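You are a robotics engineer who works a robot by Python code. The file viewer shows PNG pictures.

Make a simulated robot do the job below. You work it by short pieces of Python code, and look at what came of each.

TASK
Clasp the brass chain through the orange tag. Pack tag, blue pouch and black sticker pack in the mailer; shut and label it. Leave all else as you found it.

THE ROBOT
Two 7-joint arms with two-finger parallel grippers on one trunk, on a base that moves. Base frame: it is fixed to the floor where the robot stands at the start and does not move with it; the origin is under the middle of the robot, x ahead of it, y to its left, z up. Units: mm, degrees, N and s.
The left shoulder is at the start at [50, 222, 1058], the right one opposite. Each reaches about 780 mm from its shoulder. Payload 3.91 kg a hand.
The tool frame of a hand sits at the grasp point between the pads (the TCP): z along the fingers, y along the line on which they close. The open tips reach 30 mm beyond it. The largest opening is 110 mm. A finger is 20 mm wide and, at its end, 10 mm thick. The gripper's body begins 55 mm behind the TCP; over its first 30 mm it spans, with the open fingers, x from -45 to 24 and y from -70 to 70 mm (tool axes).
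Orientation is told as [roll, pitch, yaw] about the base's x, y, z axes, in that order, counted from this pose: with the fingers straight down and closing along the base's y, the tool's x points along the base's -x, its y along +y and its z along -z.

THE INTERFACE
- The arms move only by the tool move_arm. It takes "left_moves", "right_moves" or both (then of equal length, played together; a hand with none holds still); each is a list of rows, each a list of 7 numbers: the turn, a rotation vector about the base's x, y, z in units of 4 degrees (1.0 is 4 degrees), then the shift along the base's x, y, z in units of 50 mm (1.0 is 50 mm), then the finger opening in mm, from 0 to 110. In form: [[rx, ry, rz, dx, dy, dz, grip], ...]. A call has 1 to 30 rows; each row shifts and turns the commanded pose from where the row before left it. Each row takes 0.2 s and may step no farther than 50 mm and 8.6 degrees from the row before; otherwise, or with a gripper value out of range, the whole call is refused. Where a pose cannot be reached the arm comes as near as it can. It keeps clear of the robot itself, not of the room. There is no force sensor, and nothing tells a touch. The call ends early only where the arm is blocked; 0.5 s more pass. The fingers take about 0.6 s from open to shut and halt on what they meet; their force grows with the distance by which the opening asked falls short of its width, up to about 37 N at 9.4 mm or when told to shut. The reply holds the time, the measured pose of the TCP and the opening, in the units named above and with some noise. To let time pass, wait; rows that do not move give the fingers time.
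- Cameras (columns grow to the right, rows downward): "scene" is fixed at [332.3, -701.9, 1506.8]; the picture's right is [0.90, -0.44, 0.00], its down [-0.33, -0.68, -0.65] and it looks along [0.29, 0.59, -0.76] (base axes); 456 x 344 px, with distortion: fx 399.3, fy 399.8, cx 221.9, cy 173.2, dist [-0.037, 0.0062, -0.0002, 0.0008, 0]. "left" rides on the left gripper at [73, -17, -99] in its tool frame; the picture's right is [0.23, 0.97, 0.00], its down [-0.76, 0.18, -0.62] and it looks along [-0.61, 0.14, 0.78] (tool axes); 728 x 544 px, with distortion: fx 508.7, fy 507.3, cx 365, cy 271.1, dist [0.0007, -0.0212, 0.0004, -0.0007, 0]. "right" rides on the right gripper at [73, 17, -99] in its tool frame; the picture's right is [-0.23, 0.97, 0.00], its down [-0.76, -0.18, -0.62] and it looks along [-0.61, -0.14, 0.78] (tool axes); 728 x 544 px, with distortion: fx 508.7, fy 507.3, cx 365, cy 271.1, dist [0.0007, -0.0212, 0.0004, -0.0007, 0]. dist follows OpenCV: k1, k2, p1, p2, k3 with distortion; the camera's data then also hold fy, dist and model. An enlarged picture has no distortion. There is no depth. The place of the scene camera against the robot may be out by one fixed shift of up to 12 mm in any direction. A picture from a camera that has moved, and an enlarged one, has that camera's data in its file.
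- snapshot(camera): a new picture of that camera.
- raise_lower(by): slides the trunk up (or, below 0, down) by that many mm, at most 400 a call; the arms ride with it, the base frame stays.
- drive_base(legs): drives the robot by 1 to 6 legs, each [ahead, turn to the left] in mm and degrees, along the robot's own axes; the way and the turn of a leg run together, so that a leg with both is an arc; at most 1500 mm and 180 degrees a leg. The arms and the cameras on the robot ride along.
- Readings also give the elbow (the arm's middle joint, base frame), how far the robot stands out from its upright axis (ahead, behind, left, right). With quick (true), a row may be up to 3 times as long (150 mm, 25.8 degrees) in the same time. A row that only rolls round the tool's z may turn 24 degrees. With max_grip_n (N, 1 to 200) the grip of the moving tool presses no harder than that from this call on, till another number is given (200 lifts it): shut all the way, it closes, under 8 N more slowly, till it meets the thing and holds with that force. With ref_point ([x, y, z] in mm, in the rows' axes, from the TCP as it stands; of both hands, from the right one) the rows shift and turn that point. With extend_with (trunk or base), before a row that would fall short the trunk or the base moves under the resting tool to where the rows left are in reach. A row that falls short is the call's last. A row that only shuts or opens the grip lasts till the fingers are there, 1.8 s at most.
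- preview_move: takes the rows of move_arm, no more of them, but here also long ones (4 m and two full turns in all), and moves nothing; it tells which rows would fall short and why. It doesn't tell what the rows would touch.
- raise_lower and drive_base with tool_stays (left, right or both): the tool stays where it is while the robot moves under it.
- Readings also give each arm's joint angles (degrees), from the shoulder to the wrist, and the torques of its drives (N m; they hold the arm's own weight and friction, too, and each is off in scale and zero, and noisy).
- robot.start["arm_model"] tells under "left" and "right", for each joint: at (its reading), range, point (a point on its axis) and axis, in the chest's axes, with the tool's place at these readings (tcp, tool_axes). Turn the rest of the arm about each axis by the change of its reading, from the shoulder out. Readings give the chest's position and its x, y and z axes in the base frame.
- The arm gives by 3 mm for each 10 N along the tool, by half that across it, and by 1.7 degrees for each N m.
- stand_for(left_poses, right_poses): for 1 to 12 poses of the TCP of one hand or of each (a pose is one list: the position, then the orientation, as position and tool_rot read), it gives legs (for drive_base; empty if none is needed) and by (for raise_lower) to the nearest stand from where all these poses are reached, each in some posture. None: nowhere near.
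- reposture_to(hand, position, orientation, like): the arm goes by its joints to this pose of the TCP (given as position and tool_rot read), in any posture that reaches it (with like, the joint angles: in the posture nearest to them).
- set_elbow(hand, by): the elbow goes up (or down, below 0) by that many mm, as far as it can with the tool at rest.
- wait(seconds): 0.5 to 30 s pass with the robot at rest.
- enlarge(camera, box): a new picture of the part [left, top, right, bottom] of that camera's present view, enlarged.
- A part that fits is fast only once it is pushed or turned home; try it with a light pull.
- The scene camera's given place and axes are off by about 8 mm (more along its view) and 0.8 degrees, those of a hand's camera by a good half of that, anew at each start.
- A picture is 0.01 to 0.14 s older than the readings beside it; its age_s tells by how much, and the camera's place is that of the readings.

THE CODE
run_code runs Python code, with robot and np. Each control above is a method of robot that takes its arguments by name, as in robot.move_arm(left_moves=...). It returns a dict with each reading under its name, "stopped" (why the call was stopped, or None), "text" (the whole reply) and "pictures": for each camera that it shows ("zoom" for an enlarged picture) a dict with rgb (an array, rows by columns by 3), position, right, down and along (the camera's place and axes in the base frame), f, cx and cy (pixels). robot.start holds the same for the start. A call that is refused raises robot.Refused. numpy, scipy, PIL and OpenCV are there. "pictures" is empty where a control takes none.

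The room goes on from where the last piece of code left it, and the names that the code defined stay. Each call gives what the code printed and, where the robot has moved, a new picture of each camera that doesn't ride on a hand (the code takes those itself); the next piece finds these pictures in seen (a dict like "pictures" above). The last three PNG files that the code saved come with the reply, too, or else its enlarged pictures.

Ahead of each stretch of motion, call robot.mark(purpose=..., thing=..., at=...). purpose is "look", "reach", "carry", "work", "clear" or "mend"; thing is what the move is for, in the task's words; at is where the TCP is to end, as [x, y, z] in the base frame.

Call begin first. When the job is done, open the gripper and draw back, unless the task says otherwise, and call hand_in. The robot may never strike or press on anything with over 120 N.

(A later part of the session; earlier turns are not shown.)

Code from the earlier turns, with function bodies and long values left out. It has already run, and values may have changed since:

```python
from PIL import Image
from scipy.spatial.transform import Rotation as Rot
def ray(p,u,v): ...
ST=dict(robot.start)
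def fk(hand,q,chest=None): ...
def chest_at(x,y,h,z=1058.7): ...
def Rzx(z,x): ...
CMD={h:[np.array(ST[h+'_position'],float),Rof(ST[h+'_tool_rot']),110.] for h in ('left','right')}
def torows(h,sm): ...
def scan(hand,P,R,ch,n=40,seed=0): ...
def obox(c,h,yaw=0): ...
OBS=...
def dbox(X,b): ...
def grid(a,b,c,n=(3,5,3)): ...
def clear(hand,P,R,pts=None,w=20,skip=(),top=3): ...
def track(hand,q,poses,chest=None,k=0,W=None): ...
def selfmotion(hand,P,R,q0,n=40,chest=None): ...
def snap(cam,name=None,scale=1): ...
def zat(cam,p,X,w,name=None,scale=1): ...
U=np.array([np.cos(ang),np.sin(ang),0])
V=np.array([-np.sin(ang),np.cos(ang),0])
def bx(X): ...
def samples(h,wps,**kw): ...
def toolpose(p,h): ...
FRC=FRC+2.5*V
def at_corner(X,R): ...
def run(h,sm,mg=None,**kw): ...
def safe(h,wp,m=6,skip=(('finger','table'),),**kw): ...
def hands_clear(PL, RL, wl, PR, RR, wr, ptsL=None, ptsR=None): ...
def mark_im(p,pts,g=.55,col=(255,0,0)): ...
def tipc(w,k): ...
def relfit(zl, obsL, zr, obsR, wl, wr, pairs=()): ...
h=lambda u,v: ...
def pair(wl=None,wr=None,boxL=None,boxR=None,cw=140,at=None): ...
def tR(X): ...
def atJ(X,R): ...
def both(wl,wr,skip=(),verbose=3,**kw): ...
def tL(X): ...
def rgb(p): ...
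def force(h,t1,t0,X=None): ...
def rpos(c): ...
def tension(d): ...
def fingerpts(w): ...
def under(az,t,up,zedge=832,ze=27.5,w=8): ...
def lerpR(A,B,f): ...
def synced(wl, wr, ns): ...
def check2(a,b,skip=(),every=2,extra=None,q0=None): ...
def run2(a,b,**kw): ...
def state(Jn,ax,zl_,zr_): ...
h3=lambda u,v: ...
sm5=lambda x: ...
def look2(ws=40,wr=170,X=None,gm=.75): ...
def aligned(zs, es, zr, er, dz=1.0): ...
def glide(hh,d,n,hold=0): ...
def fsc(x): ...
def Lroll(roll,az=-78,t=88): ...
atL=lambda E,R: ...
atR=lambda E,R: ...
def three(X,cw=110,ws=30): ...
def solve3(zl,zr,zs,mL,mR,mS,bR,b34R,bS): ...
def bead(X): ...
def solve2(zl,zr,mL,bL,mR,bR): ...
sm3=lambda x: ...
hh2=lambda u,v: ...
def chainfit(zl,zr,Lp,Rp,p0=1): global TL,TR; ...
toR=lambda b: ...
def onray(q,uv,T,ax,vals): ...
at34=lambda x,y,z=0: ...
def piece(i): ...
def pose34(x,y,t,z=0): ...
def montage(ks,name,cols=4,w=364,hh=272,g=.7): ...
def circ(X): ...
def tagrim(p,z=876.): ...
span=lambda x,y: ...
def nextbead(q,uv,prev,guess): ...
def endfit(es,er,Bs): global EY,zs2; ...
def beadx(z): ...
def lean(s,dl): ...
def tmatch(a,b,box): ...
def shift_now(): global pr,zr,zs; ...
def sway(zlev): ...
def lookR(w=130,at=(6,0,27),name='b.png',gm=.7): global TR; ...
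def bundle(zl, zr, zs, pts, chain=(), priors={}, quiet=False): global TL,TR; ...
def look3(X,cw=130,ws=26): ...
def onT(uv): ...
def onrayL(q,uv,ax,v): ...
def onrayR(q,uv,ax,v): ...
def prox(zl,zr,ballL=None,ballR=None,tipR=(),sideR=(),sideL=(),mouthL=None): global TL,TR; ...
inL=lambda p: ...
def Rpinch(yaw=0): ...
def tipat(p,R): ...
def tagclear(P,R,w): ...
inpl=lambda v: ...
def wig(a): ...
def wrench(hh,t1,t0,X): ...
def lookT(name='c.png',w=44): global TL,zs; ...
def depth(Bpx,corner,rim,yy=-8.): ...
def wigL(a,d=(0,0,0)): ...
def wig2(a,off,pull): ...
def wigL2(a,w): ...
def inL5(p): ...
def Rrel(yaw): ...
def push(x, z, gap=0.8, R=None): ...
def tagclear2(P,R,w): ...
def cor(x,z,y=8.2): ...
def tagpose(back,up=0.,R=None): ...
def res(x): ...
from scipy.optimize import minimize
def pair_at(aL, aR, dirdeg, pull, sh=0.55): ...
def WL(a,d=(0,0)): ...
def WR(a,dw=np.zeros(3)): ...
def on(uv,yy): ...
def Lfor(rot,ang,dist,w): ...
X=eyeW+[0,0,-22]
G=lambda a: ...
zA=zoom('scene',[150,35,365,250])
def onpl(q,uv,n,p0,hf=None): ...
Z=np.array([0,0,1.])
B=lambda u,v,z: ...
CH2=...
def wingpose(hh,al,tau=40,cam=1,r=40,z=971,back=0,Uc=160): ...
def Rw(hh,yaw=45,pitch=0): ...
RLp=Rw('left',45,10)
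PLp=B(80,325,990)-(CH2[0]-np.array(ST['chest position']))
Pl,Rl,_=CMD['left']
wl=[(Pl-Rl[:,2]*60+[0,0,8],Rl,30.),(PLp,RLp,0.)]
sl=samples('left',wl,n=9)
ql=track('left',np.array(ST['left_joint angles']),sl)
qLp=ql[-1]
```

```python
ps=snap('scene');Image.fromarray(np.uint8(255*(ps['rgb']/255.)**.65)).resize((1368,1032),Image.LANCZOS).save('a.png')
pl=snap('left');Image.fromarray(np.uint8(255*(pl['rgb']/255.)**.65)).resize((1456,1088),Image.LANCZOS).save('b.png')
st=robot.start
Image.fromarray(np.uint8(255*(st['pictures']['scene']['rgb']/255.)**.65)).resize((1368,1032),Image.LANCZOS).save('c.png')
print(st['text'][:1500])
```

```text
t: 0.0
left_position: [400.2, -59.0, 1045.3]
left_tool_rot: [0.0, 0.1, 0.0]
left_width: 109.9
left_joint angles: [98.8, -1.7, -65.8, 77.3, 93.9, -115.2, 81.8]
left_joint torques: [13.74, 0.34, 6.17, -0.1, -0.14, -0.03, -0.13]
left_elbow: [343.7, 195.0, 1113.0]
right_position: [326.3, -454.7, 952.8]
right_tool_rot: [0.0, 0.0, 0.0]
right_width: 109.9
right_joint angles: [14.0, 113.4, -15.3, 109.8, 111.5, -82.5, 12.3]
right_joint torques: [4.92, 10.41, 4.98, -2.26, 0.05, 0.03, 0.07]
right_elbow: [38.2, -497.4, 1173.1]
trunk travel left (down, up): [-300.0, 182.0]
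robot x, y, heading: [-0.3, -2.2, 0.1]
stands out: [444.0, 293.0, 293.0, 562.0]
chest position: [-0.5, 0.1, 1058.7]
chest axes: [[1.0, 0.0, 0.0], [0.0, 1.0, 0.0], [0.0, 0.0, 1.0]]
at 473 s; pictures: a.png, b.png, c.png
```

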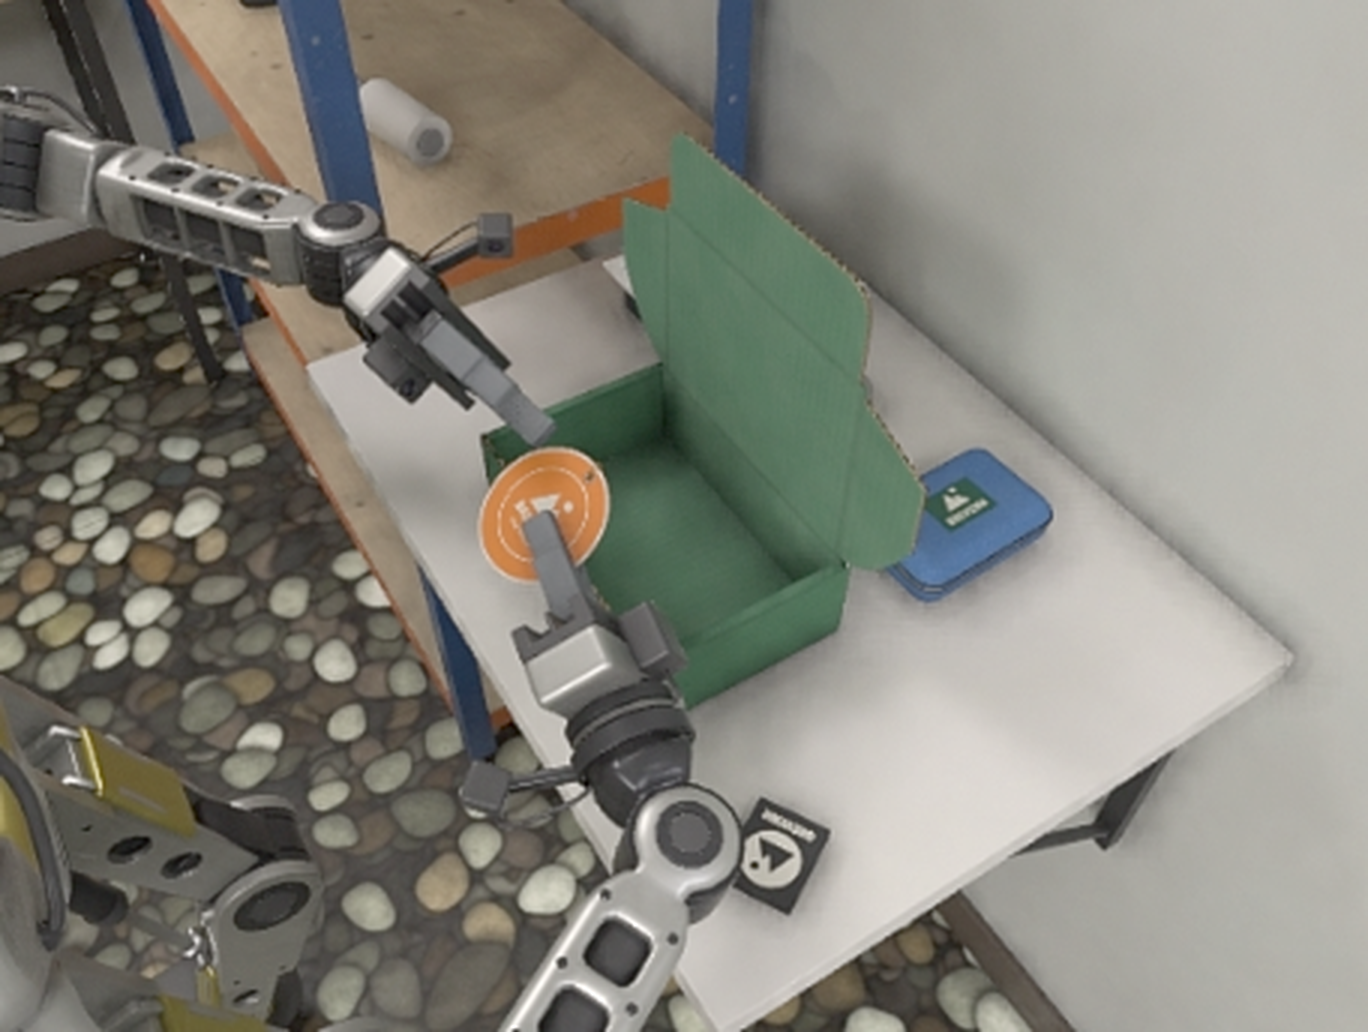

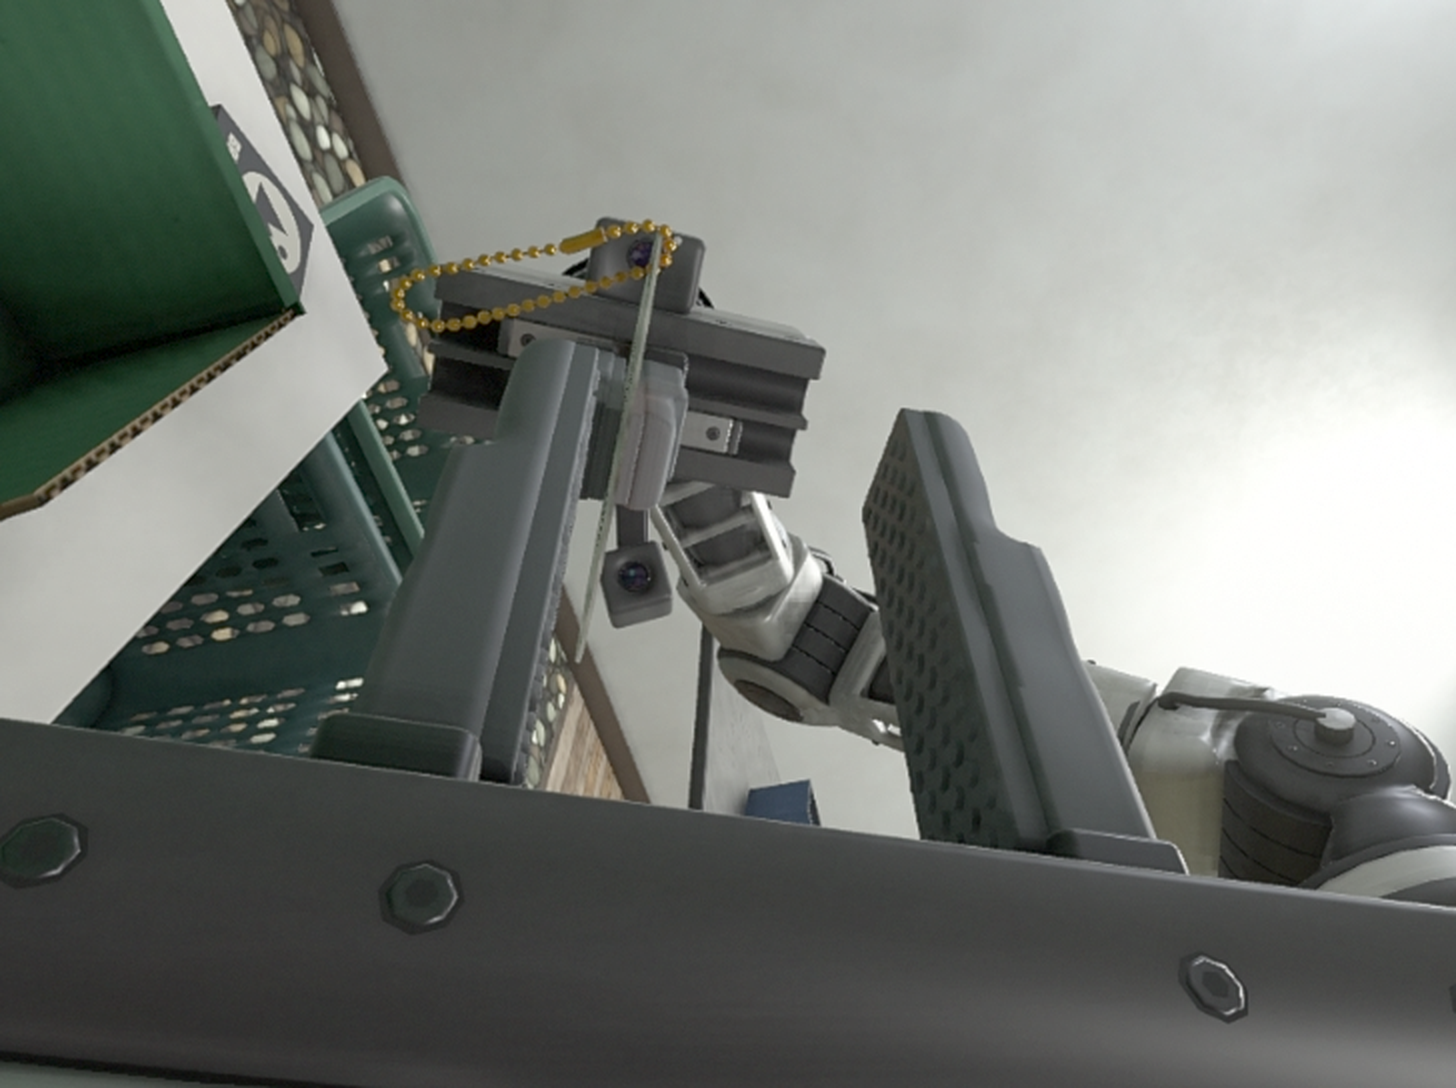

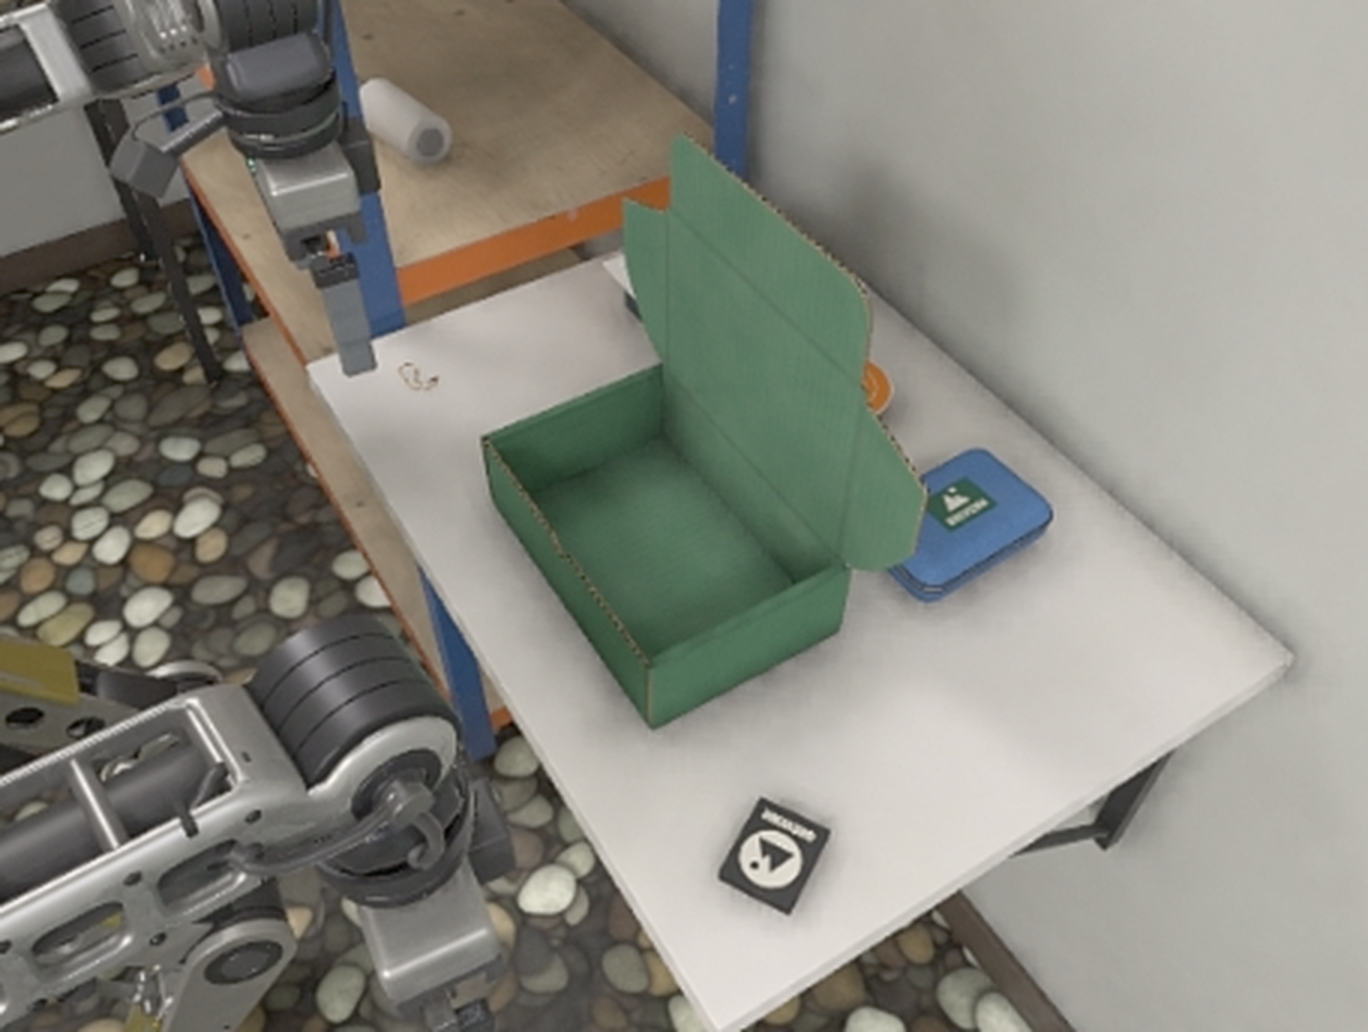

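```python
YAW=np.degrees(np.arctan2(U[1],U[0]))
def bbox(u0,u1,v0,v1,z0,z1): return obox(B((u0+u1)/2,(v0+v1)/2,(z0+z1)/2),[(u1-u0)/2,(v1-v0)/2,(z1-z0)/2],YAW)
for k in('box','lid','wings'): OBS.pop(k,None)
OBS.update(front=bbox(-1,3,0,248,800,875),back=bbox(156,162,0,248,800,875),sideR=bbox(0,160,-2,9,800,875),sideL=bbox(0,160,238,250,800,875),
  lid=bbox(156,164,5,243,875,1030),flap=bbox(156,165,14,236,1030,1098),wingR=bbox(156,164,-54,10,905,1006),wingR2=bbox(156,164,-22,10,880,1020),wingL=bbox(156,164,238,304,905,1006),wingL2=bbox(156,164,238,270,880,1020))
OBS['pouch']=obox([783,-262,821],[70,47,21],9)
def hb(hand,w):
    s=-1 if hand=='left' else 1;w=max(w,0)
    return dict(tipA=([0,w/2+6,21],[10,6,9]),tipB=([0,-w/2-6,21],[10,6,9]),finA=([0,w/2+8,-21],[11,8,34]),finB=([0,-w/2-8,-21],[11,8,34]),body=([-3,0,-70],[27,70,15]),house=([0,0,-110],[32,50,25]),back=([-42,0,-85],[16,28,30]),cam=([80,19*s,-108],[22,20,22]))
def parts(hand,P,R,pts=None,w=20):
    out={}
    for n,(c,hs) in hb(hand,w).items():
        g=grid((-1,1),(-1,1),(-1,1),(3,3,3) if n[:3]=='tip' else (3,3,7) if n[:3]=='fin' else (5,9,4));out[n]=((np.array(c)+g*hs)@R.T+P,0)
    out['wrist']=(np.array([P-R[:,2]*d for d in (150,170,190)]),46)
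    if pts is not None:
        out['fore']=(np.linspace(pts[3],pts[5],12),42); out['elbow']=(pts[3][None],70); out['upper']=(np.linspace(pts[1],pts[3],8),55)
    return out
def chest_b(x,y,hd,z=1186.2): return chest_at(x+5,y-1,hd,z)
Up=np.array([np.cos(np.radians(9)),np.sin(np.radians(9)),0]);Rv=Rzx(-Z,-Up);Pv_=np.array([783,-262,838.])
for bx_,by_,hd,zc in [(218,-215,4.3,1186),(250,-213,4.3,1186),(280,-211,4.3,1186),(218,-205,15,1186),(240,-200,15,1186),(250,-213,4.3,1120),(218,-215,4.3,1120)]:
    ch=chest_b(bx_,by_,hd,zc);o=scan('right',Pv_,Rv,ch,n=10);print(bx_,by_,hd,zc)
    seen_=[]
    for q,pts in o:
        key=(np.sign(q[5]),np.sign(q[4]))
        if np.sign(q[5]) in seen_: continue
        seen_.append(np.sign(q[5]))
        for q2 in selfmotion('right',Pv_,Rv,q,chest=ch)[::4]:
            pts=fk('right',q2,ch)[2];print('    ',q2.round(),pts[3].round(),[c for c in clear('right',Pv_,Rv,pts,110,('pouch','table'),12) if c[1] in('fore','elbow','upper')][:1])
```

```text
218 -215 4.3 1186
     [  92.    2. -140.   51.  129.  -55.   31.] [ 587. -407. 1182.] [(11, 'fore', 'flap')]
     [  83.    8. -115.   51.  102.  -66.   37.] [ 585. -437. 1143.] [(20, 'fore', 'flap')]
     [ 72.  11. -89.  51.  77. -77.  37.] [ 573. -449. 1095.] [(8, 'fore', 'wingR2')]
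     [ 61.   8. -62.  51.  53. -88.  32.] [ 554. -437. 1049.] [(-11, 'fore', 'wingR2')]
     [ 52.   0. -36.  51.  28. -96.  22.] [ 532. -405. 1015.] [(-32, 'fore', 'wingR2')]
     [ 47. -11. -11.  51.   1. -99.  11.] [ 512. -359. 1002.] [(-40, 'fore', 'wingR2')]
     [ 48. -22.  14.  51. -25. -97.  -1.] [ 499. -311. 1013.] [(-36, 'fore', 'lid')]
     [  92.    2. -139.   51.  -53.   56. -148.] [ 587. -409. 1181.] [(12, 'fore', 'flap')]
     [  83.    9. -114.   51.  -79.   66. -143.] [ 584. -438. 1141.] [(20, 'fore', 'flap')]
     [  72.   11.  -87.   51. -104.   78. -143.] [ 573. -449. 1093.] [(7, 'fore', 'wingR2')]
     [  60.    8.  -61.   51. -128.   89. -149.] [ 553. -436. 1047.] [(-12, 'fore', 'wingR2')]
     [  52.   -0.  -35.   51. -153.   96. -158.] [ 531. -403. 1014.] [(-33, 'fore', 'wingR2')]
250 -213 4.3 1186
     [  96.    5. -140.   65.  123.  -51.   40.] [ 619. -424. 1202.] [(26, 'fore', 'flap')]
     [  85.   14. -116.   65.   98.  -64.   46.] [ 616. -462. 1153.] [(34, 'fore', 'flap')]
     [ 71.  17. -89.  65.  76. -78.  45.] [ 601. -477. 1092.] [(16, 'fore', 'wingR')]
     [ 57.  13. -63.  65.  54. -91.  39.] [ 576. -464. 1034.] [(-13, 'fore', 'wingR')]
     [  46.    4.  -38.   65.   30. -101.   28.] [ 547. -425.  991.] [(-36, 'fore', 'wingR')]
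     [  40.   -8.  -16.   65.    4. -105.   14.] [ 521. -369.  973.] [(-43, 'fore', 'wingR')]
     [  39.  -22.    7.   65.  -22. -103.   -1.] [ 502. -309.  983.] [(-37, 'fore', 'lid')]
     [  97.    4. -141.   65.  -55.   50. -141.] [ 619. -420. 1205.] [(25, 'fore', 'flap')]
     [  86.   13. -118.   65.  -80.   63. -135.] [ 617. -460. 1158.] [(34, 'fore', 'flap')]
     [  72.   17.  -92.   65. -103.   77. -135.] [ 603. -477. 1098.] [(19, 'fore', 'wingR')]
     [  58.   14.  -65.   65. -124.   90. -141.] [ 579. -466. 1039.] [(-10, 'fore', 'wingR')]
     [  47.    5.  -40.   65. -148.  100. -151.] [ 550. -429.  994.] [(-35, 'fore', 'wingR')]
280 -211 4.3 1186
     [ 100.    6. -143.   75.  122.  -45.   46.] [ 647. -426. 1223.] [(35, 'fore', 'flap')]
     [  89.   16. -121.   75.   98.  -60.   53.] [ 646. -473. 1170.] [(44, 'fore', 'flap')]
     [ 73.  21. -95.  75.  78. -76.  52.] [ 630. -495. 1103.] [(29, 'fore', 'wingR')]
     [ 57.  18. -69.  75.  58. -90.  46.] [ 603. -488. 1036.] [(-2, 'fore', 'wingR')]
     [  44.   10.  -44.   75.   36. -102.   35.] [ 569. -451.  983.] [(-31, 'fore', 'wingR')]
     [  35.   -3.  -23.   75.   11. -109.   20.] [ 536. -392.  955.] [(-43, 'fore', 'wingR')]
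     [  32.  -18.   -3.   75.  -15. -108.    3.] [ 510. -324.  957.] [(-40, 'fore', 'lid')]
     [  98.    8. -139.   75.  -64.   48. -132.] [ 648. -436. 1215.] [(37, 'fore', 'flap')]
     [  86.   17. -116.   75.  -87.   63. -127.] [ 644. -480. 1157.] [(44, 'fore', 'flap')]
     [  70.   21.  -90.   75. -106.   79. -129.] [ 626. -496. 1089.] [(23, 'fore', 'wingR')]
     [  54.   17.  -64.   75. -126.   93. -136.] [ 596. -482. 1024.] [(-8, 'fore', 'wingR')]
     [  42.    7.  -40.   75. -149.  104. -148.] [ 562. -440.  975.] [(-34, 'fore', 'wingR')]
218 -205 15 1186
     [ 40. -19.  24.  70. 150. 103. 171.] [ 498. -272.  981.] [(-37, 'fore', 'lid')]
     [  97.   21. -140.   70.  118.  -50.   42.] [ 626. -425. 1207.] [(28, 'fore', 'flap')]
     [  85.   29. -115.   70.   96.  -63.   46.] [ 620. -463. 1156.] [(35, 'fore', 'flap')]
     [ 70.  32. -87.  70.  76. -77.  45.] [ 604. -478. 1096.] [(19, 'fore', 'wingR')]
     [ 55.  28. -59.  70.  57. -90.  40.] [ 581. -468. 1037.] [(-10, 'fore', 'wingR')]
     [  43.   18.  -33.   70.   35. -101.   29.] [ 552. -431.  989.] [(-36, 'fore', 'wingR')]
     [  38.    4.  -11.   70.   10. -107.   15.] [ 524. -373.  963.] [(-45, 'fore', 'wingR')]
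     [  38.  -11.   11.   70.  -16. -106.   -1.] [ 505. -308.  967.] [(-39, 'fore', 'lid')]
240 -200 15 1186
     [ 35. -19.  20.  78. 153. 106. 171.] [ 501. -271.  965.] [(-39, 'fore', 'lid')]
     [  98.   24. -139.   78.  112.  -49.   48.] [ 646. -437. 1212.] [(37, 'fore', 'flap')]
     [  85.   33. -113.   78.   91.  -64.   51.] [ 638. -477. 1155.] [(41, 'fore', 'wingR2')]
     [ 68.  35. -85.  78.  74. -78.  49.] [ 620. -491. 1091.] [(22, 'fore', 'wingR')]
     [ 51.  31. -58.  78.  56. -92.  43.] [ 593. -479. 1029.] [(-8, 'fore', 'wingR')]
     [  39.   20.  -33.   78.   35. -103.   32.] [ 561. -439.  977.] [(-34, 'fore', 'wingR')]
     [  33.    5.  -11.   78.   11. -110.   16.] [ 530. -377.  949.] [(-45, 'fore', 'wingR')]
     [  33.  -11.    9.   78.  -15. -109.   -1.] [ 508. -307.  951.] [(-40, 'fore', 'lid')]
250 -213 4.3 1120
     [  46.   -2.  -25.   71.   18. -114.   22.] [ 547. -395.  928.] [(-38, 'fore', 'wingR')]
     [ 107.    5. -143.   71.  -49.   52. -142.] [ 611. -424. 1193.] [(23, 'fore', 'flap')]
     [  96.   15. -120.   71.  -73.   65. -134.] [ 617. -468. 1143.] [(32, 'fore', 'wingR2')]
     [  82.   19.  -95.   71.  -95.   80. -132.] [ 611. -489. 1077.] [(14, 'fore', 'wingR')]
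     [  67.   17.  -69.   71. -116.   95. -136.] [ 595. -480. 1011.] [(-12, 'fore', 'wingR')]
     [  54.    9.  -44.   71. -139.  107. -146.] [ 571. -445.  957.] [(-30, 'fore', 'wingR')]
218 -215 4.3 1120
     [ 103.    2. -144.   58.  136.  -57.   31.] [ 582. -411. 1173.] [(12, 'fore', 'flap')]
     [  94.   10. -120.   58.  110.  -68.   39.] [ 587. -448. 1131.] [(20, 'fore', 'wingR2')]
     [ 81.  14. -94.  58.  86. -81.  40.] [ 583. -465. 1075.] [(5, 'fore', 'wingR')]
     [ 69.  12. -67.  58.  63. -94.  37.] [ 569. -456. 1019.] [(-21, 'fore', 'wingR')]
     [  58.    4.  -42.   58.   38. -104.   28.] [ 550. -424.  975.] [(-38, 'fore', 'wingR')]
     [  52.   -7.  -19.   58.   11. -109.   16.] [ 529. -375.  952.] [(-46, 'fore', 'wingR')]
     [  50.  -19.    4.   58.  -16. -109.    2.] [ 510. -322.  954.] [(-41, 'fore', 'lid')]
     [ 102.    3. -141.   59.  -47.   58. -148.] [ 583. -415. 1169.] [(14, 'fore', 'flap')]
     [  93.   11. -117.   59.  -73.   69. -141.] [ 587. -451. 1125.] [(19, 'fore', 'wingR2')]
     [  80.   14.  -91.   59.  -97.   82. -140.] [ 582. -465. 1069.] [(2, 'fore', 'wingR')]
     [  67.   11.  -64.   59. -120.   95. -144.] [ 568. -454. 1014.] [(-23, 'fore', 'wingR')]
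     [  57.    3.  -39.   59. -145.  105. -153.] [ 548. -419.  971.] [(-39, 'fore', 'wingR')]
at 473 s; pictures: none, as the robot has not moved
```

```python
CH3=chest_b(226,-205,12.3)
def lst(hand,P,R,w,skip=(),ch=None,k=4):
    o=scan(hand,P,R,ch,n=12);seen_=[]
    for q,pts in o:
        if np.sign(q[5]) in seen_: continue
        seen_.append(np.sign(q[5]))
        for q2 in selfmotion(hand,P,R,q,chest=ch)[::k]:
            pts=fk(hand,q2,ch)[2];print('    ',q2.round(),pts[3].round(),clear(hand,P,R,pts,w,skip,2))
print('label');Rlab=Rw('left',0,10);lst('left',np.array([650,52,875.])-Rlab[:,2]*5,Rlab,30,('label',),CH3)
for yw,pt in((35,10),(35,30)):
    print('hook',yw,pt);R=Rw('left',yw,pt);lst('left',B(182,300,965)-R[:,2]*30,R,0,('wingL',),CH3)
print('holder');R=Rw('left',35,20);lst('left',B(155,170,990)-R[:,2]*30,R,0,('lid',),CH3)
```

```text
label
     [  79.   33. -142.  113.  -31.  -87.   46.] [ 443.  224. 1124.] [(-65, 'elbow', 'post'), (-50, 'upper', 'post')]
     [  61.   45. -117.  113.  -40.  -75.   30.] [ 376.  256. 1071.] [(0, 'elbow', 'post'), (10, 'fore', 'post')]
     [ 39.  49. -90. 113. -46. -64.  18.] [ 316.  256. 1022.] [(13, 'tipA', 'disp'), (14, 'tipB', 'disp')]
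     [ 16.  45. -62. 113. -50. -52.   5.] [260. 231. 975.] [(13, 'tipA', 'disp'), (14, 'tipB', 'disp')]
     [ -2.  33. -38. 113. -50. -38. -12.] [208. 173. 930.] [(13, 'tipA', 'disp'), (14, 'tipB', 'disp')]
     [-11.  18. -21. 113. -40. -24. -38.] [177.  95. 902.] [(13, 'tipA', 'disp'), (14, 'tipB', 'disp')]
     [-15.   6. -12. 113. -19. -18. -68.] [171.  36. 895.] [(13, 'tipA', 'disp'), (14, 'tipB', 'disp')]
     [-16.  -3.  -5. 113.   4. -17. -98.] [173.  -8. 895.] [(13, 'tipA', 'disp'), (14, 'tipB', 'disp')]
     [ -17.  -12.    1.  113.   27.  -19. -129.] [183. -53. 902.] [(13, 'tipA', 'disp'), (14, 'tipB', 'disp')]
     [ -17.  -10.   -1.  113. -159.   18.   59.] [180. -40. 899.] [(13, 'tipA', 'disp'), (14, 'tipB', 'disp')]
     [ -16.  -22.    8.  113. -139.   25.   29.] [201. -97. 914.] [(13, 'tipA', 'disp'), (14, 'tipB', 'disp')]
hook 35 10
     [   8.   55.  -35.  124. -158.   12.  117.] [ 222.  263. 1011.] [(25, 'tipA', 'wingL2'), (25, 'tipB', 'wingL2')]
     [   1.   48.  -25.  124. -135.   17.   88.] [208. 236. 981.] [(25, 'tipA', 'wingL2'), (25, 'tipB', 'wingL2')]
     [  -6.   32.  -11.  124. -120.   31.   63.] [194. 172. 931.] [(25, 'tipA', 'wingL2'), (25, 'tipB', 'wingL2')]
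     [  -7.    8.    3.  124. -119.   53.   45.] [205.  61. 892.] [(25, 'tipA', 'wingL2'), (25, 'tipB', 'wingL2')]
     [  -3.  -16.   18.  124. -125.   75.   30.] [254. -53. 898.] [(25, 'tipA', 'wingL2'), (25, 'tipB', 'wingL2')]
     [  97.   57. -142.  124.  -62.  -42.   50.] [ 351.  296. 1192.] [(-6, 'fore', 'post'), (21, 'fore', 'rack')]
     [  75.   65. -115.  124.  -59.  -30.   38.] [ 307.  307. 1142.] [(4, 'fore', 'post'), (25, 'tipA', 'wingL2')]
     [ 52.  67. -88. 124. -52. -21.  25.] [ 278.  305. 1104.] [(11, 'fore', 'post'), (25, 'tipA', 'wingL2')]
     [ 31.  65. -64. 124. -38. -15.   6.] [ 255.  296. 1070.] [(17, 'fore', 'post'), (25, 'tipA', 'wingL2')]
     [ 19.  62. -49. 124. -16. -12. -20.] [ 239.  284. 1044.] [(22, 'fore', 'post'), (25, 'tipA', 'wingL2')]
     [ 11.  58. -40. 124.   9. -12. -49.] [ 227.  271. 1022.] [(25, 'tipA', 'wingL2'), (25, 'tipB', 'wingL2')]
     [  5.  52. -30. 124.  34. -14. -78.] [215. 252. 997.] [(25, 'tipA', 'wingL2'), (25, 'tipB', 'wingL2')]
     [  -3.   41.  -18.  124.   54.  -23. -105.] [200. 211. 958.] [(25, 'tipA', 'wingL2'), (25, 'tipB', 'wingL2')]
     [  -7.   21.   -4.  124.   62.  -42. -127.] [195. 120. 907.] [(25, 'tipA', 'wingL2'), (25, 'tipB', 'wingL2')]
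     [  -6.   -4.   10.  124.   59.  -64. -143.] [226.   1. 889.] [(25, 'tipA', 'wingL2'), (25, 'tipB', 'wingL2')]
hook 35 30
     [ 113.   54. -144.  129.  -15.  -26.   20.] [ 354.  288. 1244.] [(-13, 'fore', 'post'), (13, 'fore', 'rack')]
     [  99.   62. -126.  129.    4.  -25.   -6.] [ 329.  303. 1199.] [(-7, 'fore', 'post'), (17, 'fore', 'rack')]
     [  80.   66. -104.  129.   19.  -27.  -28.] [ 310.  308. 1157.] [(-3, 'fore', 'post'), (21, 'fore', 'rack')]
     [ 58.  66. -79. 129.  31. -31. -46.] [ 293.  305. 1115.] [(2, 'fore', 'post'), (25, 'fore', 'rack')]
     [ 35.  62. -53. 129.  39. -37. -62.] [ 275.  291. 1066.] [(10, 'fore', 'post'), (25, 'tipA', 'wingL2')]
     [ 16.  49. -29. 129.  45. -48. -80.] [258. 251. 997.] [(25, 'fore', 'post'), (25, 'tipA', 'wingL2')]
     [   6.   28.  -11.  129.   46.  -65. -100.] [252. 164. 925.] [(25, 'tipA', 'wingL2'), (25, 'tipB', 'wingL2')]
     [   5.    2.    3.  129.   39.  -83. -120.] [273.  44. 892.] [(25, 'tipA', 'wingL2'), (25, 'tipB', 'wingL2')]
     [   9.  -22.   17.  129.   28.  -97. -141.] [317. -68. 915.] [(25, 'tipA', 'wingL2'), (25, 'tipB', 'wingL2')]
     [  78.   66. -102.  129. -159.   27.  150.] [ 308.  308. 1153.] [(-3, 'fore', 'post'), (22, 'fore', 'rack')]
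     [  55.   66.  -76.  129. -148.   31.  133.] [ 291.  304. 1110.] [(3, 'fore', 'post'), (25, 'tipA', 'wingL2')]
     [  33.   61.  -50.  129. -140.   38.  116.] [ 273.  289. 1059.] [(11, 'fore', 'post'), (25, 'tipA', 'wingL2')]
     [  15.   47.  -27.  129. -134.   50.   98.] [256. 244. 989.] [(25, 'tipA', 'wingL2'), (25, 'tipB', 'wingL2')]
     [   6.   25.   -9.  129. -135.   67.   78.] [253. 152. 919.] [(25, 'tipA', 'wingL2'), (25, 'tipB', 'wingL2')]
     [   5.   -0.    5.  129. -142.   85.   58.] [277.  31. 891.] [(25, 'tipA', 'wingL2'), (25, 'tipB', 'wingL2')]
holder
     [  -4.   -3.  -22.  134. -162.   65.   71.] [235.  -1. 889.] [(19, 'finA', 'flap'), (23, 'tipA', 'flap')]
     [ 110.   23. -141.  134.  -17.  -61.   39.] [ 472.  181. 1266.] [(-45, 'elbow', 'post'), (-45, 'elbow', 'rack')]
     [  91.   37. -122.  134.  -12.  -56.   14.] [ 439.  237. 1182.] [(-62, 'elbow', 'post'), (-47, 'upper', 'post')]
     [ 69.  44. -99. 134.  -6. -53.  -8.] [ 401.  253. 1103.] [(-26, 'elbow', 'post'), (-11, 'upper', 'post')]
     [ 47.  43. -76. 134.   1. -52. -30.] [ 360.  242. 1031.] [(15, 'elbow', 'post'), (19, 'finA', 'flap')]
     [ 26.  35. -54. 134.   8. -53. -54.] [316. 201. 963.] [(19, 'finA', 'flap'), (23, 'tipA', 'flap')]
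     [  9.  20. -36. 134.  15. -58. -80.] [271. 122. 908.] [(19, 'finA', 'flap'), (23, 'tipA', 'flap')]
     [  -3.   -1.  -23.  134.   18.  -65. -107.] [236.   7. 888.] [(19, 'finA', 'flap'), (23, 'tipA', 'flap')]
at 473 s; pictures: none, as the robot has not moved
```

```python
pr=snap('right');TR=toolpose(pr,'right')
zr=zat('right',pr,TR[0]+TR[1]@np.array([0,0,40.]),420)
Image.fromarray(np.uint8(255*(zr['rgb']/255.)**.8)).resize((zr['rgb'].shape[1]*2,zr['rgb'].shape[0]*2),Image.LANCZOS).save('b.png')
def basemap(P,R,frm=(87.8,-225,4.3),to=(226,-205,12.3)):
    Rz=Rot.from_euler('z',to[2]-frm[2],degrees=True).as_matrix();return Rz@(P-[frm[0],frm[1],0])+[to[0],to[1],0],Rz@R
def unmap(P,R): return basemap(P,R,(226,-205,12.3),(87.8,-225,4.3))
def Rh(hh,yaw,pitch,roll):
    # roll 0: camera up; +90: camera on the inner side
    s=1 if hh=='left' else -1;y,p=np.radians([yaw,pitch])
    z=(U*np.cos(y)-s*V*np.sin(y))*np.cos(p)-Z*np.sin(p);R=Rzx(z,Z) if pitch<89.9 else Rzx(z,U*np.cos(y)-s*V*np.sin(y))
    return Rot.from_rotvec(z*np.radians(s*roll)).as_matrix()@R
print(Rh('left',45,0,90).round(2),Rh('right',45,0,90).round(2))
PLa,RLa=B(45,305,1010),Rh('left',62,18,10)
PLp,RLp=unmap(PLa,RLa);print(PLp,bx(PLp))
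def Rth(th): t=np.radians(th);return Rzx(V*np.sin(t)-Z*np.cos(t),-U)
def edge(th,v,z,u=62.):
    R=Rth(th);return B(u,v,z)-R@np.array([-2,0,75.5]),R
Pl,Rl,_=CMD['left'];Pr,Rr,_=CMD['right']
wl=[(Pl-Rl[:,2]*55+[-15,0,10],lerpR(Rl,RLp,.3),42.),(PLp,RLp,42.),(PLp,RLp,42.),(PLp,RLp,42.)]
wr=[(Pr+[8,0,4],lerpR(Rr,Rth(38),.2),0.),(*edge(58,205,905,50),0.),(*edge(40,226,835),0.),(*edge(38,229,805.5),0.)]
a,b=synced(wl,wr,[3,5,4,3])
def tagpts(y): th=np.linspace(0,6.28,24);return y[0]+(np.c_[-2+44*np.cos(th),0*th,31.5+44*np.sin(th)])@y[1].T
def tagcl(x,y):
    X=tagpts(y);e=y[0]+y[1]@np.array([-38,0,38.]);X=np.vstack([X,e-[0,0,25],e-[0,0,55]])
    Y=(X-x[0])@x[1];dl=min(dbox(Y,(np.array(c),np.eye(3),np.array(hs))).min() for c,hs in hb('left',x[2]).values())
    return 'tag',min((round(float(dbox(X,OBS[k]).min())),k) for k in('front','sideL','sideR','back','lid')),round(dl)
check2(a,b,every=1,extra=tagcl)
```

```text
[[-0.6  0.   0.8]
 [-0.8 -0.  -0.6]
 [ 0.  -1.   0. ]] [[-0.8 -0.   0.6]
 [ 0.6  0.   0.8]
 [-0.   1.   0. ]]
[ 406.4  -66.5 1010. ] [ -73.9  254.2 1010. ]
0 [ 31.  53. -57. 115. 146. -27. 147.] [  6.  38. -28. 105. 135. -51. -31.] (54, 'body', 'front') (19, 'body', 'front') (63.5, 'ltipB', 'rtipA') miss 0.0 ('tag', (50, 'front'), 19)
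1 [ 30.  58. -54. 118. 144. -28. 142.] [  8.  42. -31. 107. 132. -48. -25.] (61, 'body', 'front') (25, 'body', 'front') (83.0, 'ltipB', 'rtipA') miss 0.0 ('tag', (48, 'front'), 40)
2 [ 28.  63. -51. 121. 143. -29. 137.] [ 12.  44. -34. 109. 128. -45. -18.] (73, 'body', 'front') (29, 'body', 'front') (99.3, 'ltipB', 'rtipA') miss 0.0 ('tag', (46, 'front'), 60)
3 [ 26.  67. -49. 124. 140. -28. 131.] [ 20.  45. -41. 109. 122. -42.  -6.] (89, 'body', 'front') (26, 'body', 'front') (102.3, 'ltipB', 'rtipA') miss 0.0 ('tag', (43, 'front'), 69)
4 [ 24.  70. -48. 127. 137. -26. 124.] [ 30.  44. -49. 107. 114. -41.   8.] (96, 'wrist', 'post') (26, 'body', 'front') (98.1, 'ltipB', 'rtipA') miss 0.0 ('tag', (47, 'front'), 75)
5 [ 21.  74. -46. 131. 134. -23. 117.] [ 39.  40. -56. 103. 107. -43.  21.] (101, 'wrist', 'post') (28, 'body', 'front') (98.1, 'ltipB', 'rtipA') miss 0.0 ('tag', (49, 'front'), 85)
6 [ 18.  79. -43. 134. 132. -20. 108.] [ 47.  36. -61.  98. 103. -47.  31.] (108, 'wrist', 'post') (35, 'body', 'front') (104.0, 'ltipB', 'rtipA') miss 0.0 ('tag', (43, 'front'), 96)
7 [ 14.  82. -41. 137. 131. -16.  99.] [ 53.  30. -65.  92. 100. -52.  38.] (117, 'wrist', 'post') (42, 'body', 'front') (112.0, 'ltipB', 'rfing') miss 0.0 ('tag', (36, 'front'), 106)
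8 [ 13.  83. -40. 137. 133. -16.  97.] [ 55.  27. -68.  90.  96. -53.  42.] (117, 'wrist', 'post') (41, 'body', 'front') (103.6, 'ltipB', 'rbody') miss 0.0 ('tag', (25, 'front'), 115)
9 [ 13.  83. -40. 137. 133. -16.  97.] [ 58.  24. -71.  87.  92. -54.  46.] (117, 'wrist', 'post') (38, 'body', 'front') (89.7, 'ltipA', 'rcam') miss 0.0 ('tag', (16, 'front'), 123)
10 [ 13.  83. -40. 137. 133. -16.  97.] [ 60.  21. -74.  84.  88. -55.  49.] (117, 'wrist', 'post') (36, 'body', 'front') (76.8, 'ltipA', 'rcam') miss 0.0 ('tag', (13, 'front'), 131)
11 [ 13.  83. -40. 137. 133. -16.  97.] [ 61.  19. -76.  82.  86. -56.  51.] (117, 'wrist', 'post') (32, 'tipA', 'sideL') (70.7, 'ltipA', 'rcam') miss 0.0 ('tag', (12, 'sideL'), 139)
12 [ 13.  83. -40. 137. 133. -16.  97.] [ 60.  18. -77.  80.  85. -56.  51.] (117, 'wrist', 'post') (30, 'tipA', 'sideL') (70.6, 'ltipA', 'rcam') miss 0.0 ('tag', (11, 'sideL'), 147)
13 [ 13.  83. -40. 137. 133. -16.  97.] [ 60.  17. -78.  79.  85. -55.  50.] (117, 'wrist', 'post') (28, 'tipA', 'sideL') (71.4, 'ltipA', 'rcam') miss 0.0 ('tag', (10, 'sideL'), 154)
14 [ 13.  83. -40. 137. 133. -16.  97.] [ 59.  16. -78.  78.  84. -55.  50.] (117, 'wrist', 'post') (28, 'tipA', 'sideL') (72.2, 'ltipA', 'rcam') miss 0.0 ('tag', (9, 'sideL'), 157)
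at 473 s; pictures: b.png
```

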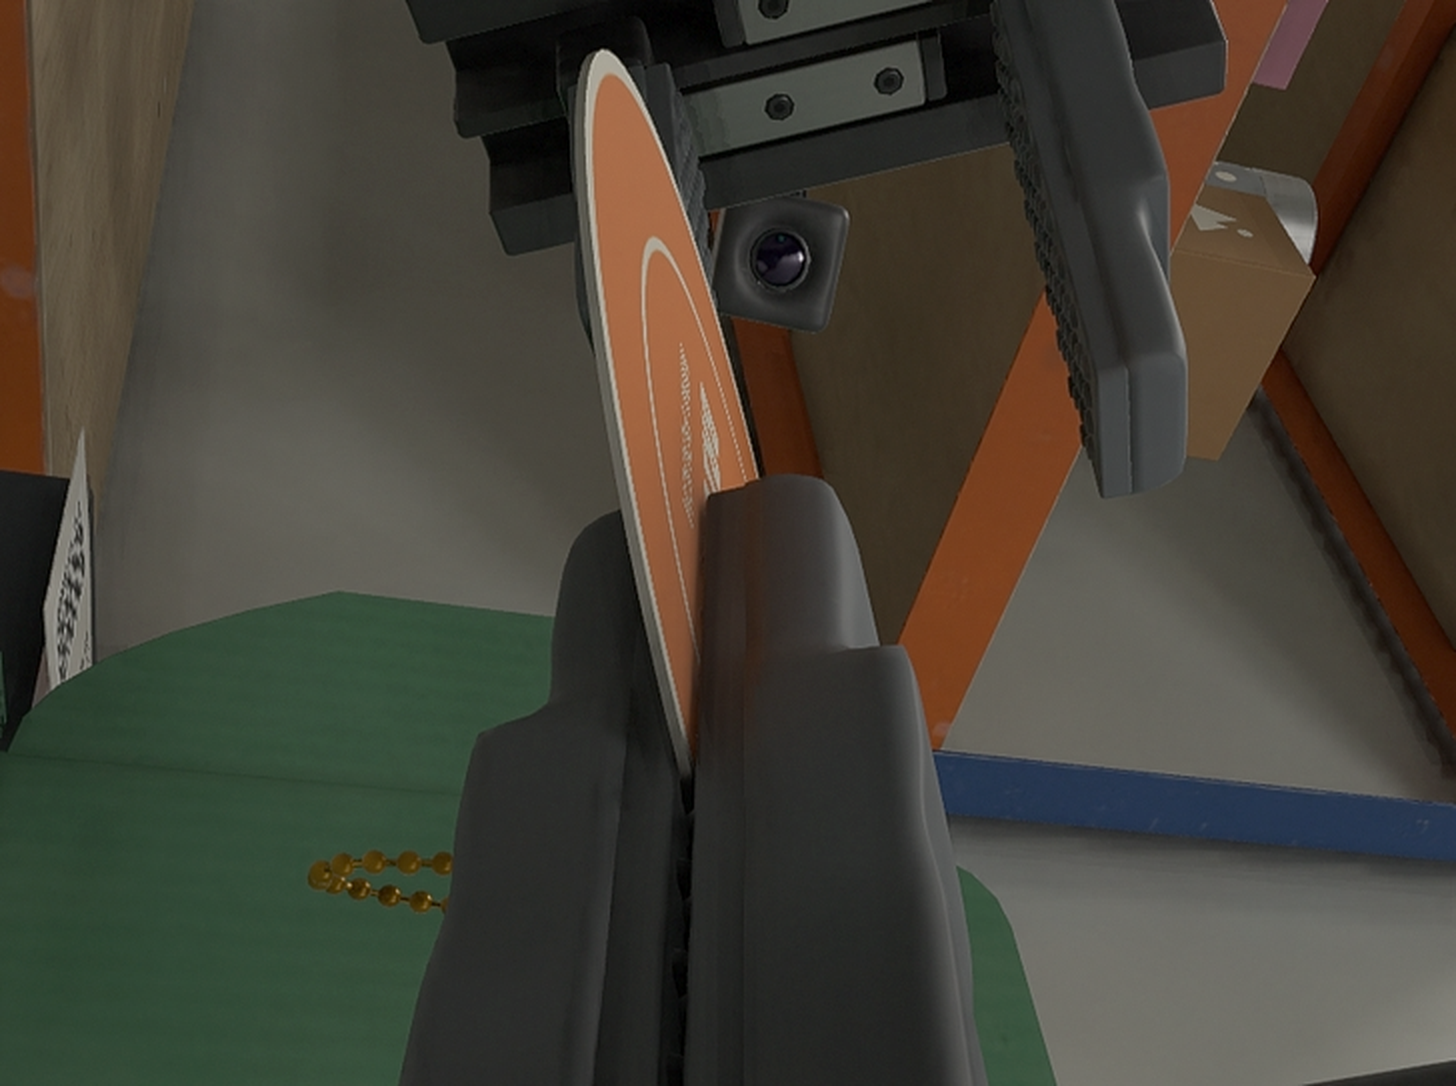

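```python
uv=[(587,95),(588,200),(603,380),(631,550),(661,680),(690,770),(603,49),(630,70),(680,190),(720,330),(758,470)]
rays=[ray(zr,*h(*u)) for u in uv];rays=[(tR(o),d@TR[1]) for o,d in rays]
def res(x):
    th=np.linspace(0,2*np.pi,3000);C=np.array(x[:3])+44*np.c_[np.cos(th),0*th,np.sin(th)]
    return np.array([np.linalg.norm((C-o)-np.outer((C-o)@d,d)/(d@d),axis=1).min() for o,d in rays])
s=minimize(lambda x:(res(x)**2).sum(),[-2,.5,31.5],method='Nelder-Mead',options=dict(initial_simplex=np.array([-2,.5,31.5])+np.vstack([np.zeros(3),np.eye(3)*1.5])));print(s.x.round(2),res(s.x).round(2))
```

```text
[-2.   0.8 29.3] [0.2 0.1 0.2 0.3 0.1 0.3 0.  0.2 0.1 0.2 0. ]
at 473 s; pictures: none, as the robot has not moved
```

```python
def edge(th,v,z,u=62.):
    R=Rth(th);return B(u,v,z)-R@np.array([-2,0,74.3]),R
wr=[(Pr+[8,0,4],lerpR(Rr,Rth(38),.2),0.),(*edge(58,203,908,58),0.),(*edge(40,224,838),0.),(*edge(38,228,805),0.)]
a,b=synced(wl,wr,[3,5,4,4])
check2(a,b,every=3,extra=tagcl)
rw=np.array(torows('right',b));lw=np.array(torows('left',a));print(np.linalg.norm(rw[:,:3],axis=1).max()*4,np.linalg.norm(lw[:,:3],axis=1).max()*4,np.linalg.norm(rw[:,3:6],axis=1).max()*50,np.linalg.norm(lw[:,3:6],axis=1).max()*50)
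robot.mark(purpose='carry',thing='orange tag',at=[float(v) for v in b[-1][0]])
run2(a,b)
X=B(70,200,830)
zl,zr,zs=three(X,420,110)
```

```text
0 [ 31.  53. -57. 115. 146. -27. 147.] [  6.  38. -28. 105. 135. -51. -31.] (54, 'body', 'front') (19, 'body', 'front') (63.5, 'ltipB', 'rtipA') miss 0.0 ('tag', (50, 'front'), 18)
3 [ 26.  67. -49. 124. 140. -28. 131.] [ 20.  45. -41. 109. 122. -42.  -7.] (88, 'body', 'sideL') (26, 'body', 'front') (102.4, 'ltipB', 'rtipA') miss 0.0 ('tag', (44, 'front'), 69)
6 [ 18.  78. -43. 134. 132. -20. 108.] [ 47.  35. -61.  97. 103. -48.  30.] (108, 'wrist', 'post') (38, 'body', 'front') (106.9, 'ltipB', 'rtipA') miss 0.0 ('tag', (46, 'front'), 97)
9 [ 13.  83. -40. 137. 133. -16.  97.] [ 58.  24. -71.  87.  93. -54.  45.] (117, 'wrist', 'post') (40, 'back', 'lid') (92.6, 'ltipA', 'rcam') miss 0.0 ('tag', (21, 'front'), 123)
12 [ 13.  83. -40. 137. 133. -16.  97.] [ 61.  18. -77.  81.  86. -56.  51.] (117, 'wrist', 'post') (31, 'tipA', 'sideL') (71.0, 'ltipA', 'rcam') miss 0.0 ('tag', (12, 'sideL'), 144)
15 [ 13.  83. -40. 137. 133. -16.  97.] [ 59.  16. -78.  78.  84. -55.  50.] (117, 'wrist', 'post') (28, 'tipA', 'sideL') (73.1, 'ltipA', 'rcam') miss 0.0 ('tag', (9, 'sideL'), 159)
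7.657337200159873 10.99758700057198 27.3085249282195 21.846294610551084
Traceback (most recent call last):
  File "code337", line 8, in <module>
    run2(a,b)
    ~~~~^^^^^
  File "code124", line 33, in run2
    r=upd(robot.move_arm(left_moves=torows('left',a[i:i+30]),right_moves=torows('right',b[i:i+30]),**kw))
          ~~~~~~~~~~~~~~^^^^^^^^^^^^^^^^^^^^^^^^^^^^^^^^^^^^^^^^^^^^^^^^^^^^^^^^^^^^^^^^^^^^^^^^^^^^^^^^
Refused: row 4 steps farther than a row can; nothing moved
at 473 s; pictures: scene
```

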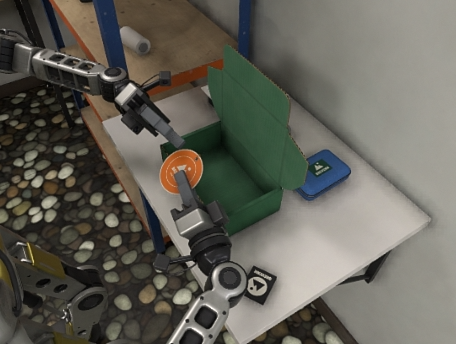

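```python
wl=[(Pl-Rl[:,2]*55+[-15,0,10],lerpR(Rl,RLp,.25),42.),(PLp+[6,-4,-2],lerpR(Rl,RLp,.75),42.),(PLp,RLp,42.),(PLp,RLp,42.)]
a,b=synced(wl,wr,[3,5,4,4])
check2(a,b,every=3,extra=tagcl)
def steps(a,b=None,hs=('left','right')):
    for hh,s_ in zip(hs,(a,b)):
        if s_ is None: continue
        r_=np.array(torows(hh,s_));print(hh,len(r_),'rows, max turn',round(np.linalg.norm(r_[:,:3],axis=1).max()*4,1),'max step',round(np.linalg.norm(r_[:,3:6],axis=1).max()*50,1))
steps(a,b)
robot.mark(purpose='carry',thing='orange tag',at=[float(v) for v in b[-1][0]])
run2(a,b)
X=B(70,200,830)
zl,zr,zs=three(X,420,110)
```

```text
0 [ 31.  53. -57. 115. 146. -27. 147.] [  6.  38. -28. 105. 135. -51. -31.] (54, 'body', 'front') (19, 'body', 'front') (63.3, 'ltipB', 'rtipA') miss 0.0 ('tag', (50, 'front'), 18)
3 [ 25.  66. -49. 123. 143. -29. 133.] [ 20.  45. -41. 109. 122. -42.  -7.] (83, 'body', 'front') (26, 'body', 'front') (100.6, 'ltipB', 'rtipA') miss 0.0 ('tag', (44, 'front'), 67)
6 [ 18.  75. -43. 130. 139. -25. 115.] [ 47.  35. -61.  97. 103. -48.  30.] (95, 'wrist', 'post') (38, 'body', 'front') (99.7, 'ltipB', 'rtipA') miss 0.0 ('tag', (46, 'front'), 88)
9 [ 13.  81. -39. 135. 136. -20. 102.] [ 58.  24. -71.  87.  93. -54.  45.] (109, 'wrist', 'post') (40, 'back', 'lid') (89.7, 'ltipA', 'rcam') miss 0.0 ('tag', (21, 'front'), 118)
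12 [ 12.  83. -39. 137. 133. -16.  98.] [ 61.  18. -77.  81.  86. -56.  51.] (117, 'wrist', 'post') (31, 'tipA', 'sideL') (71.0, 'ltipA', 'rcam') miss 0.0 ('tag', (12, 'sideL'), 144)
15 [ 12.  83. -39. 137. 133. -16.  98.] [ 59.  16. -78.  78.  84. -55.  50.] (117, 'wrist', 'post') (28, 'tipA', 'sideL') (73.1, 'ltipA', 'rcam') miss 0.0 ('tag', (9, 'sideL'), 159)
left 16 rows, max turn 7.9 max step 21.8
right 16 rows, max turn 7.7 max step 27.3
t 477.0
left p [ 405.9  -63.8 1008.2] err [-0.5  2.7 -1.8] rerr [-0.  -0.1 -0.3] w 42.2 q [8.1, 82.9, -35.4, 136.7, 135.2, -16.6, 95.3] elb [129.9, 294.2, 1142.3]
right p [ 546.5 -124.3  863.9] err [-0.5 -0.   0.4] rerr [ 0.3 -0.4 -0.1] w 0.0 q [59.3, 17.1, -78.1, 79.0, 84.2, -54.7, 50.0] elb [414.5, -491.7, 1041.0]
at 477 s; pictures: scene, a.png, b.png, c.png
```

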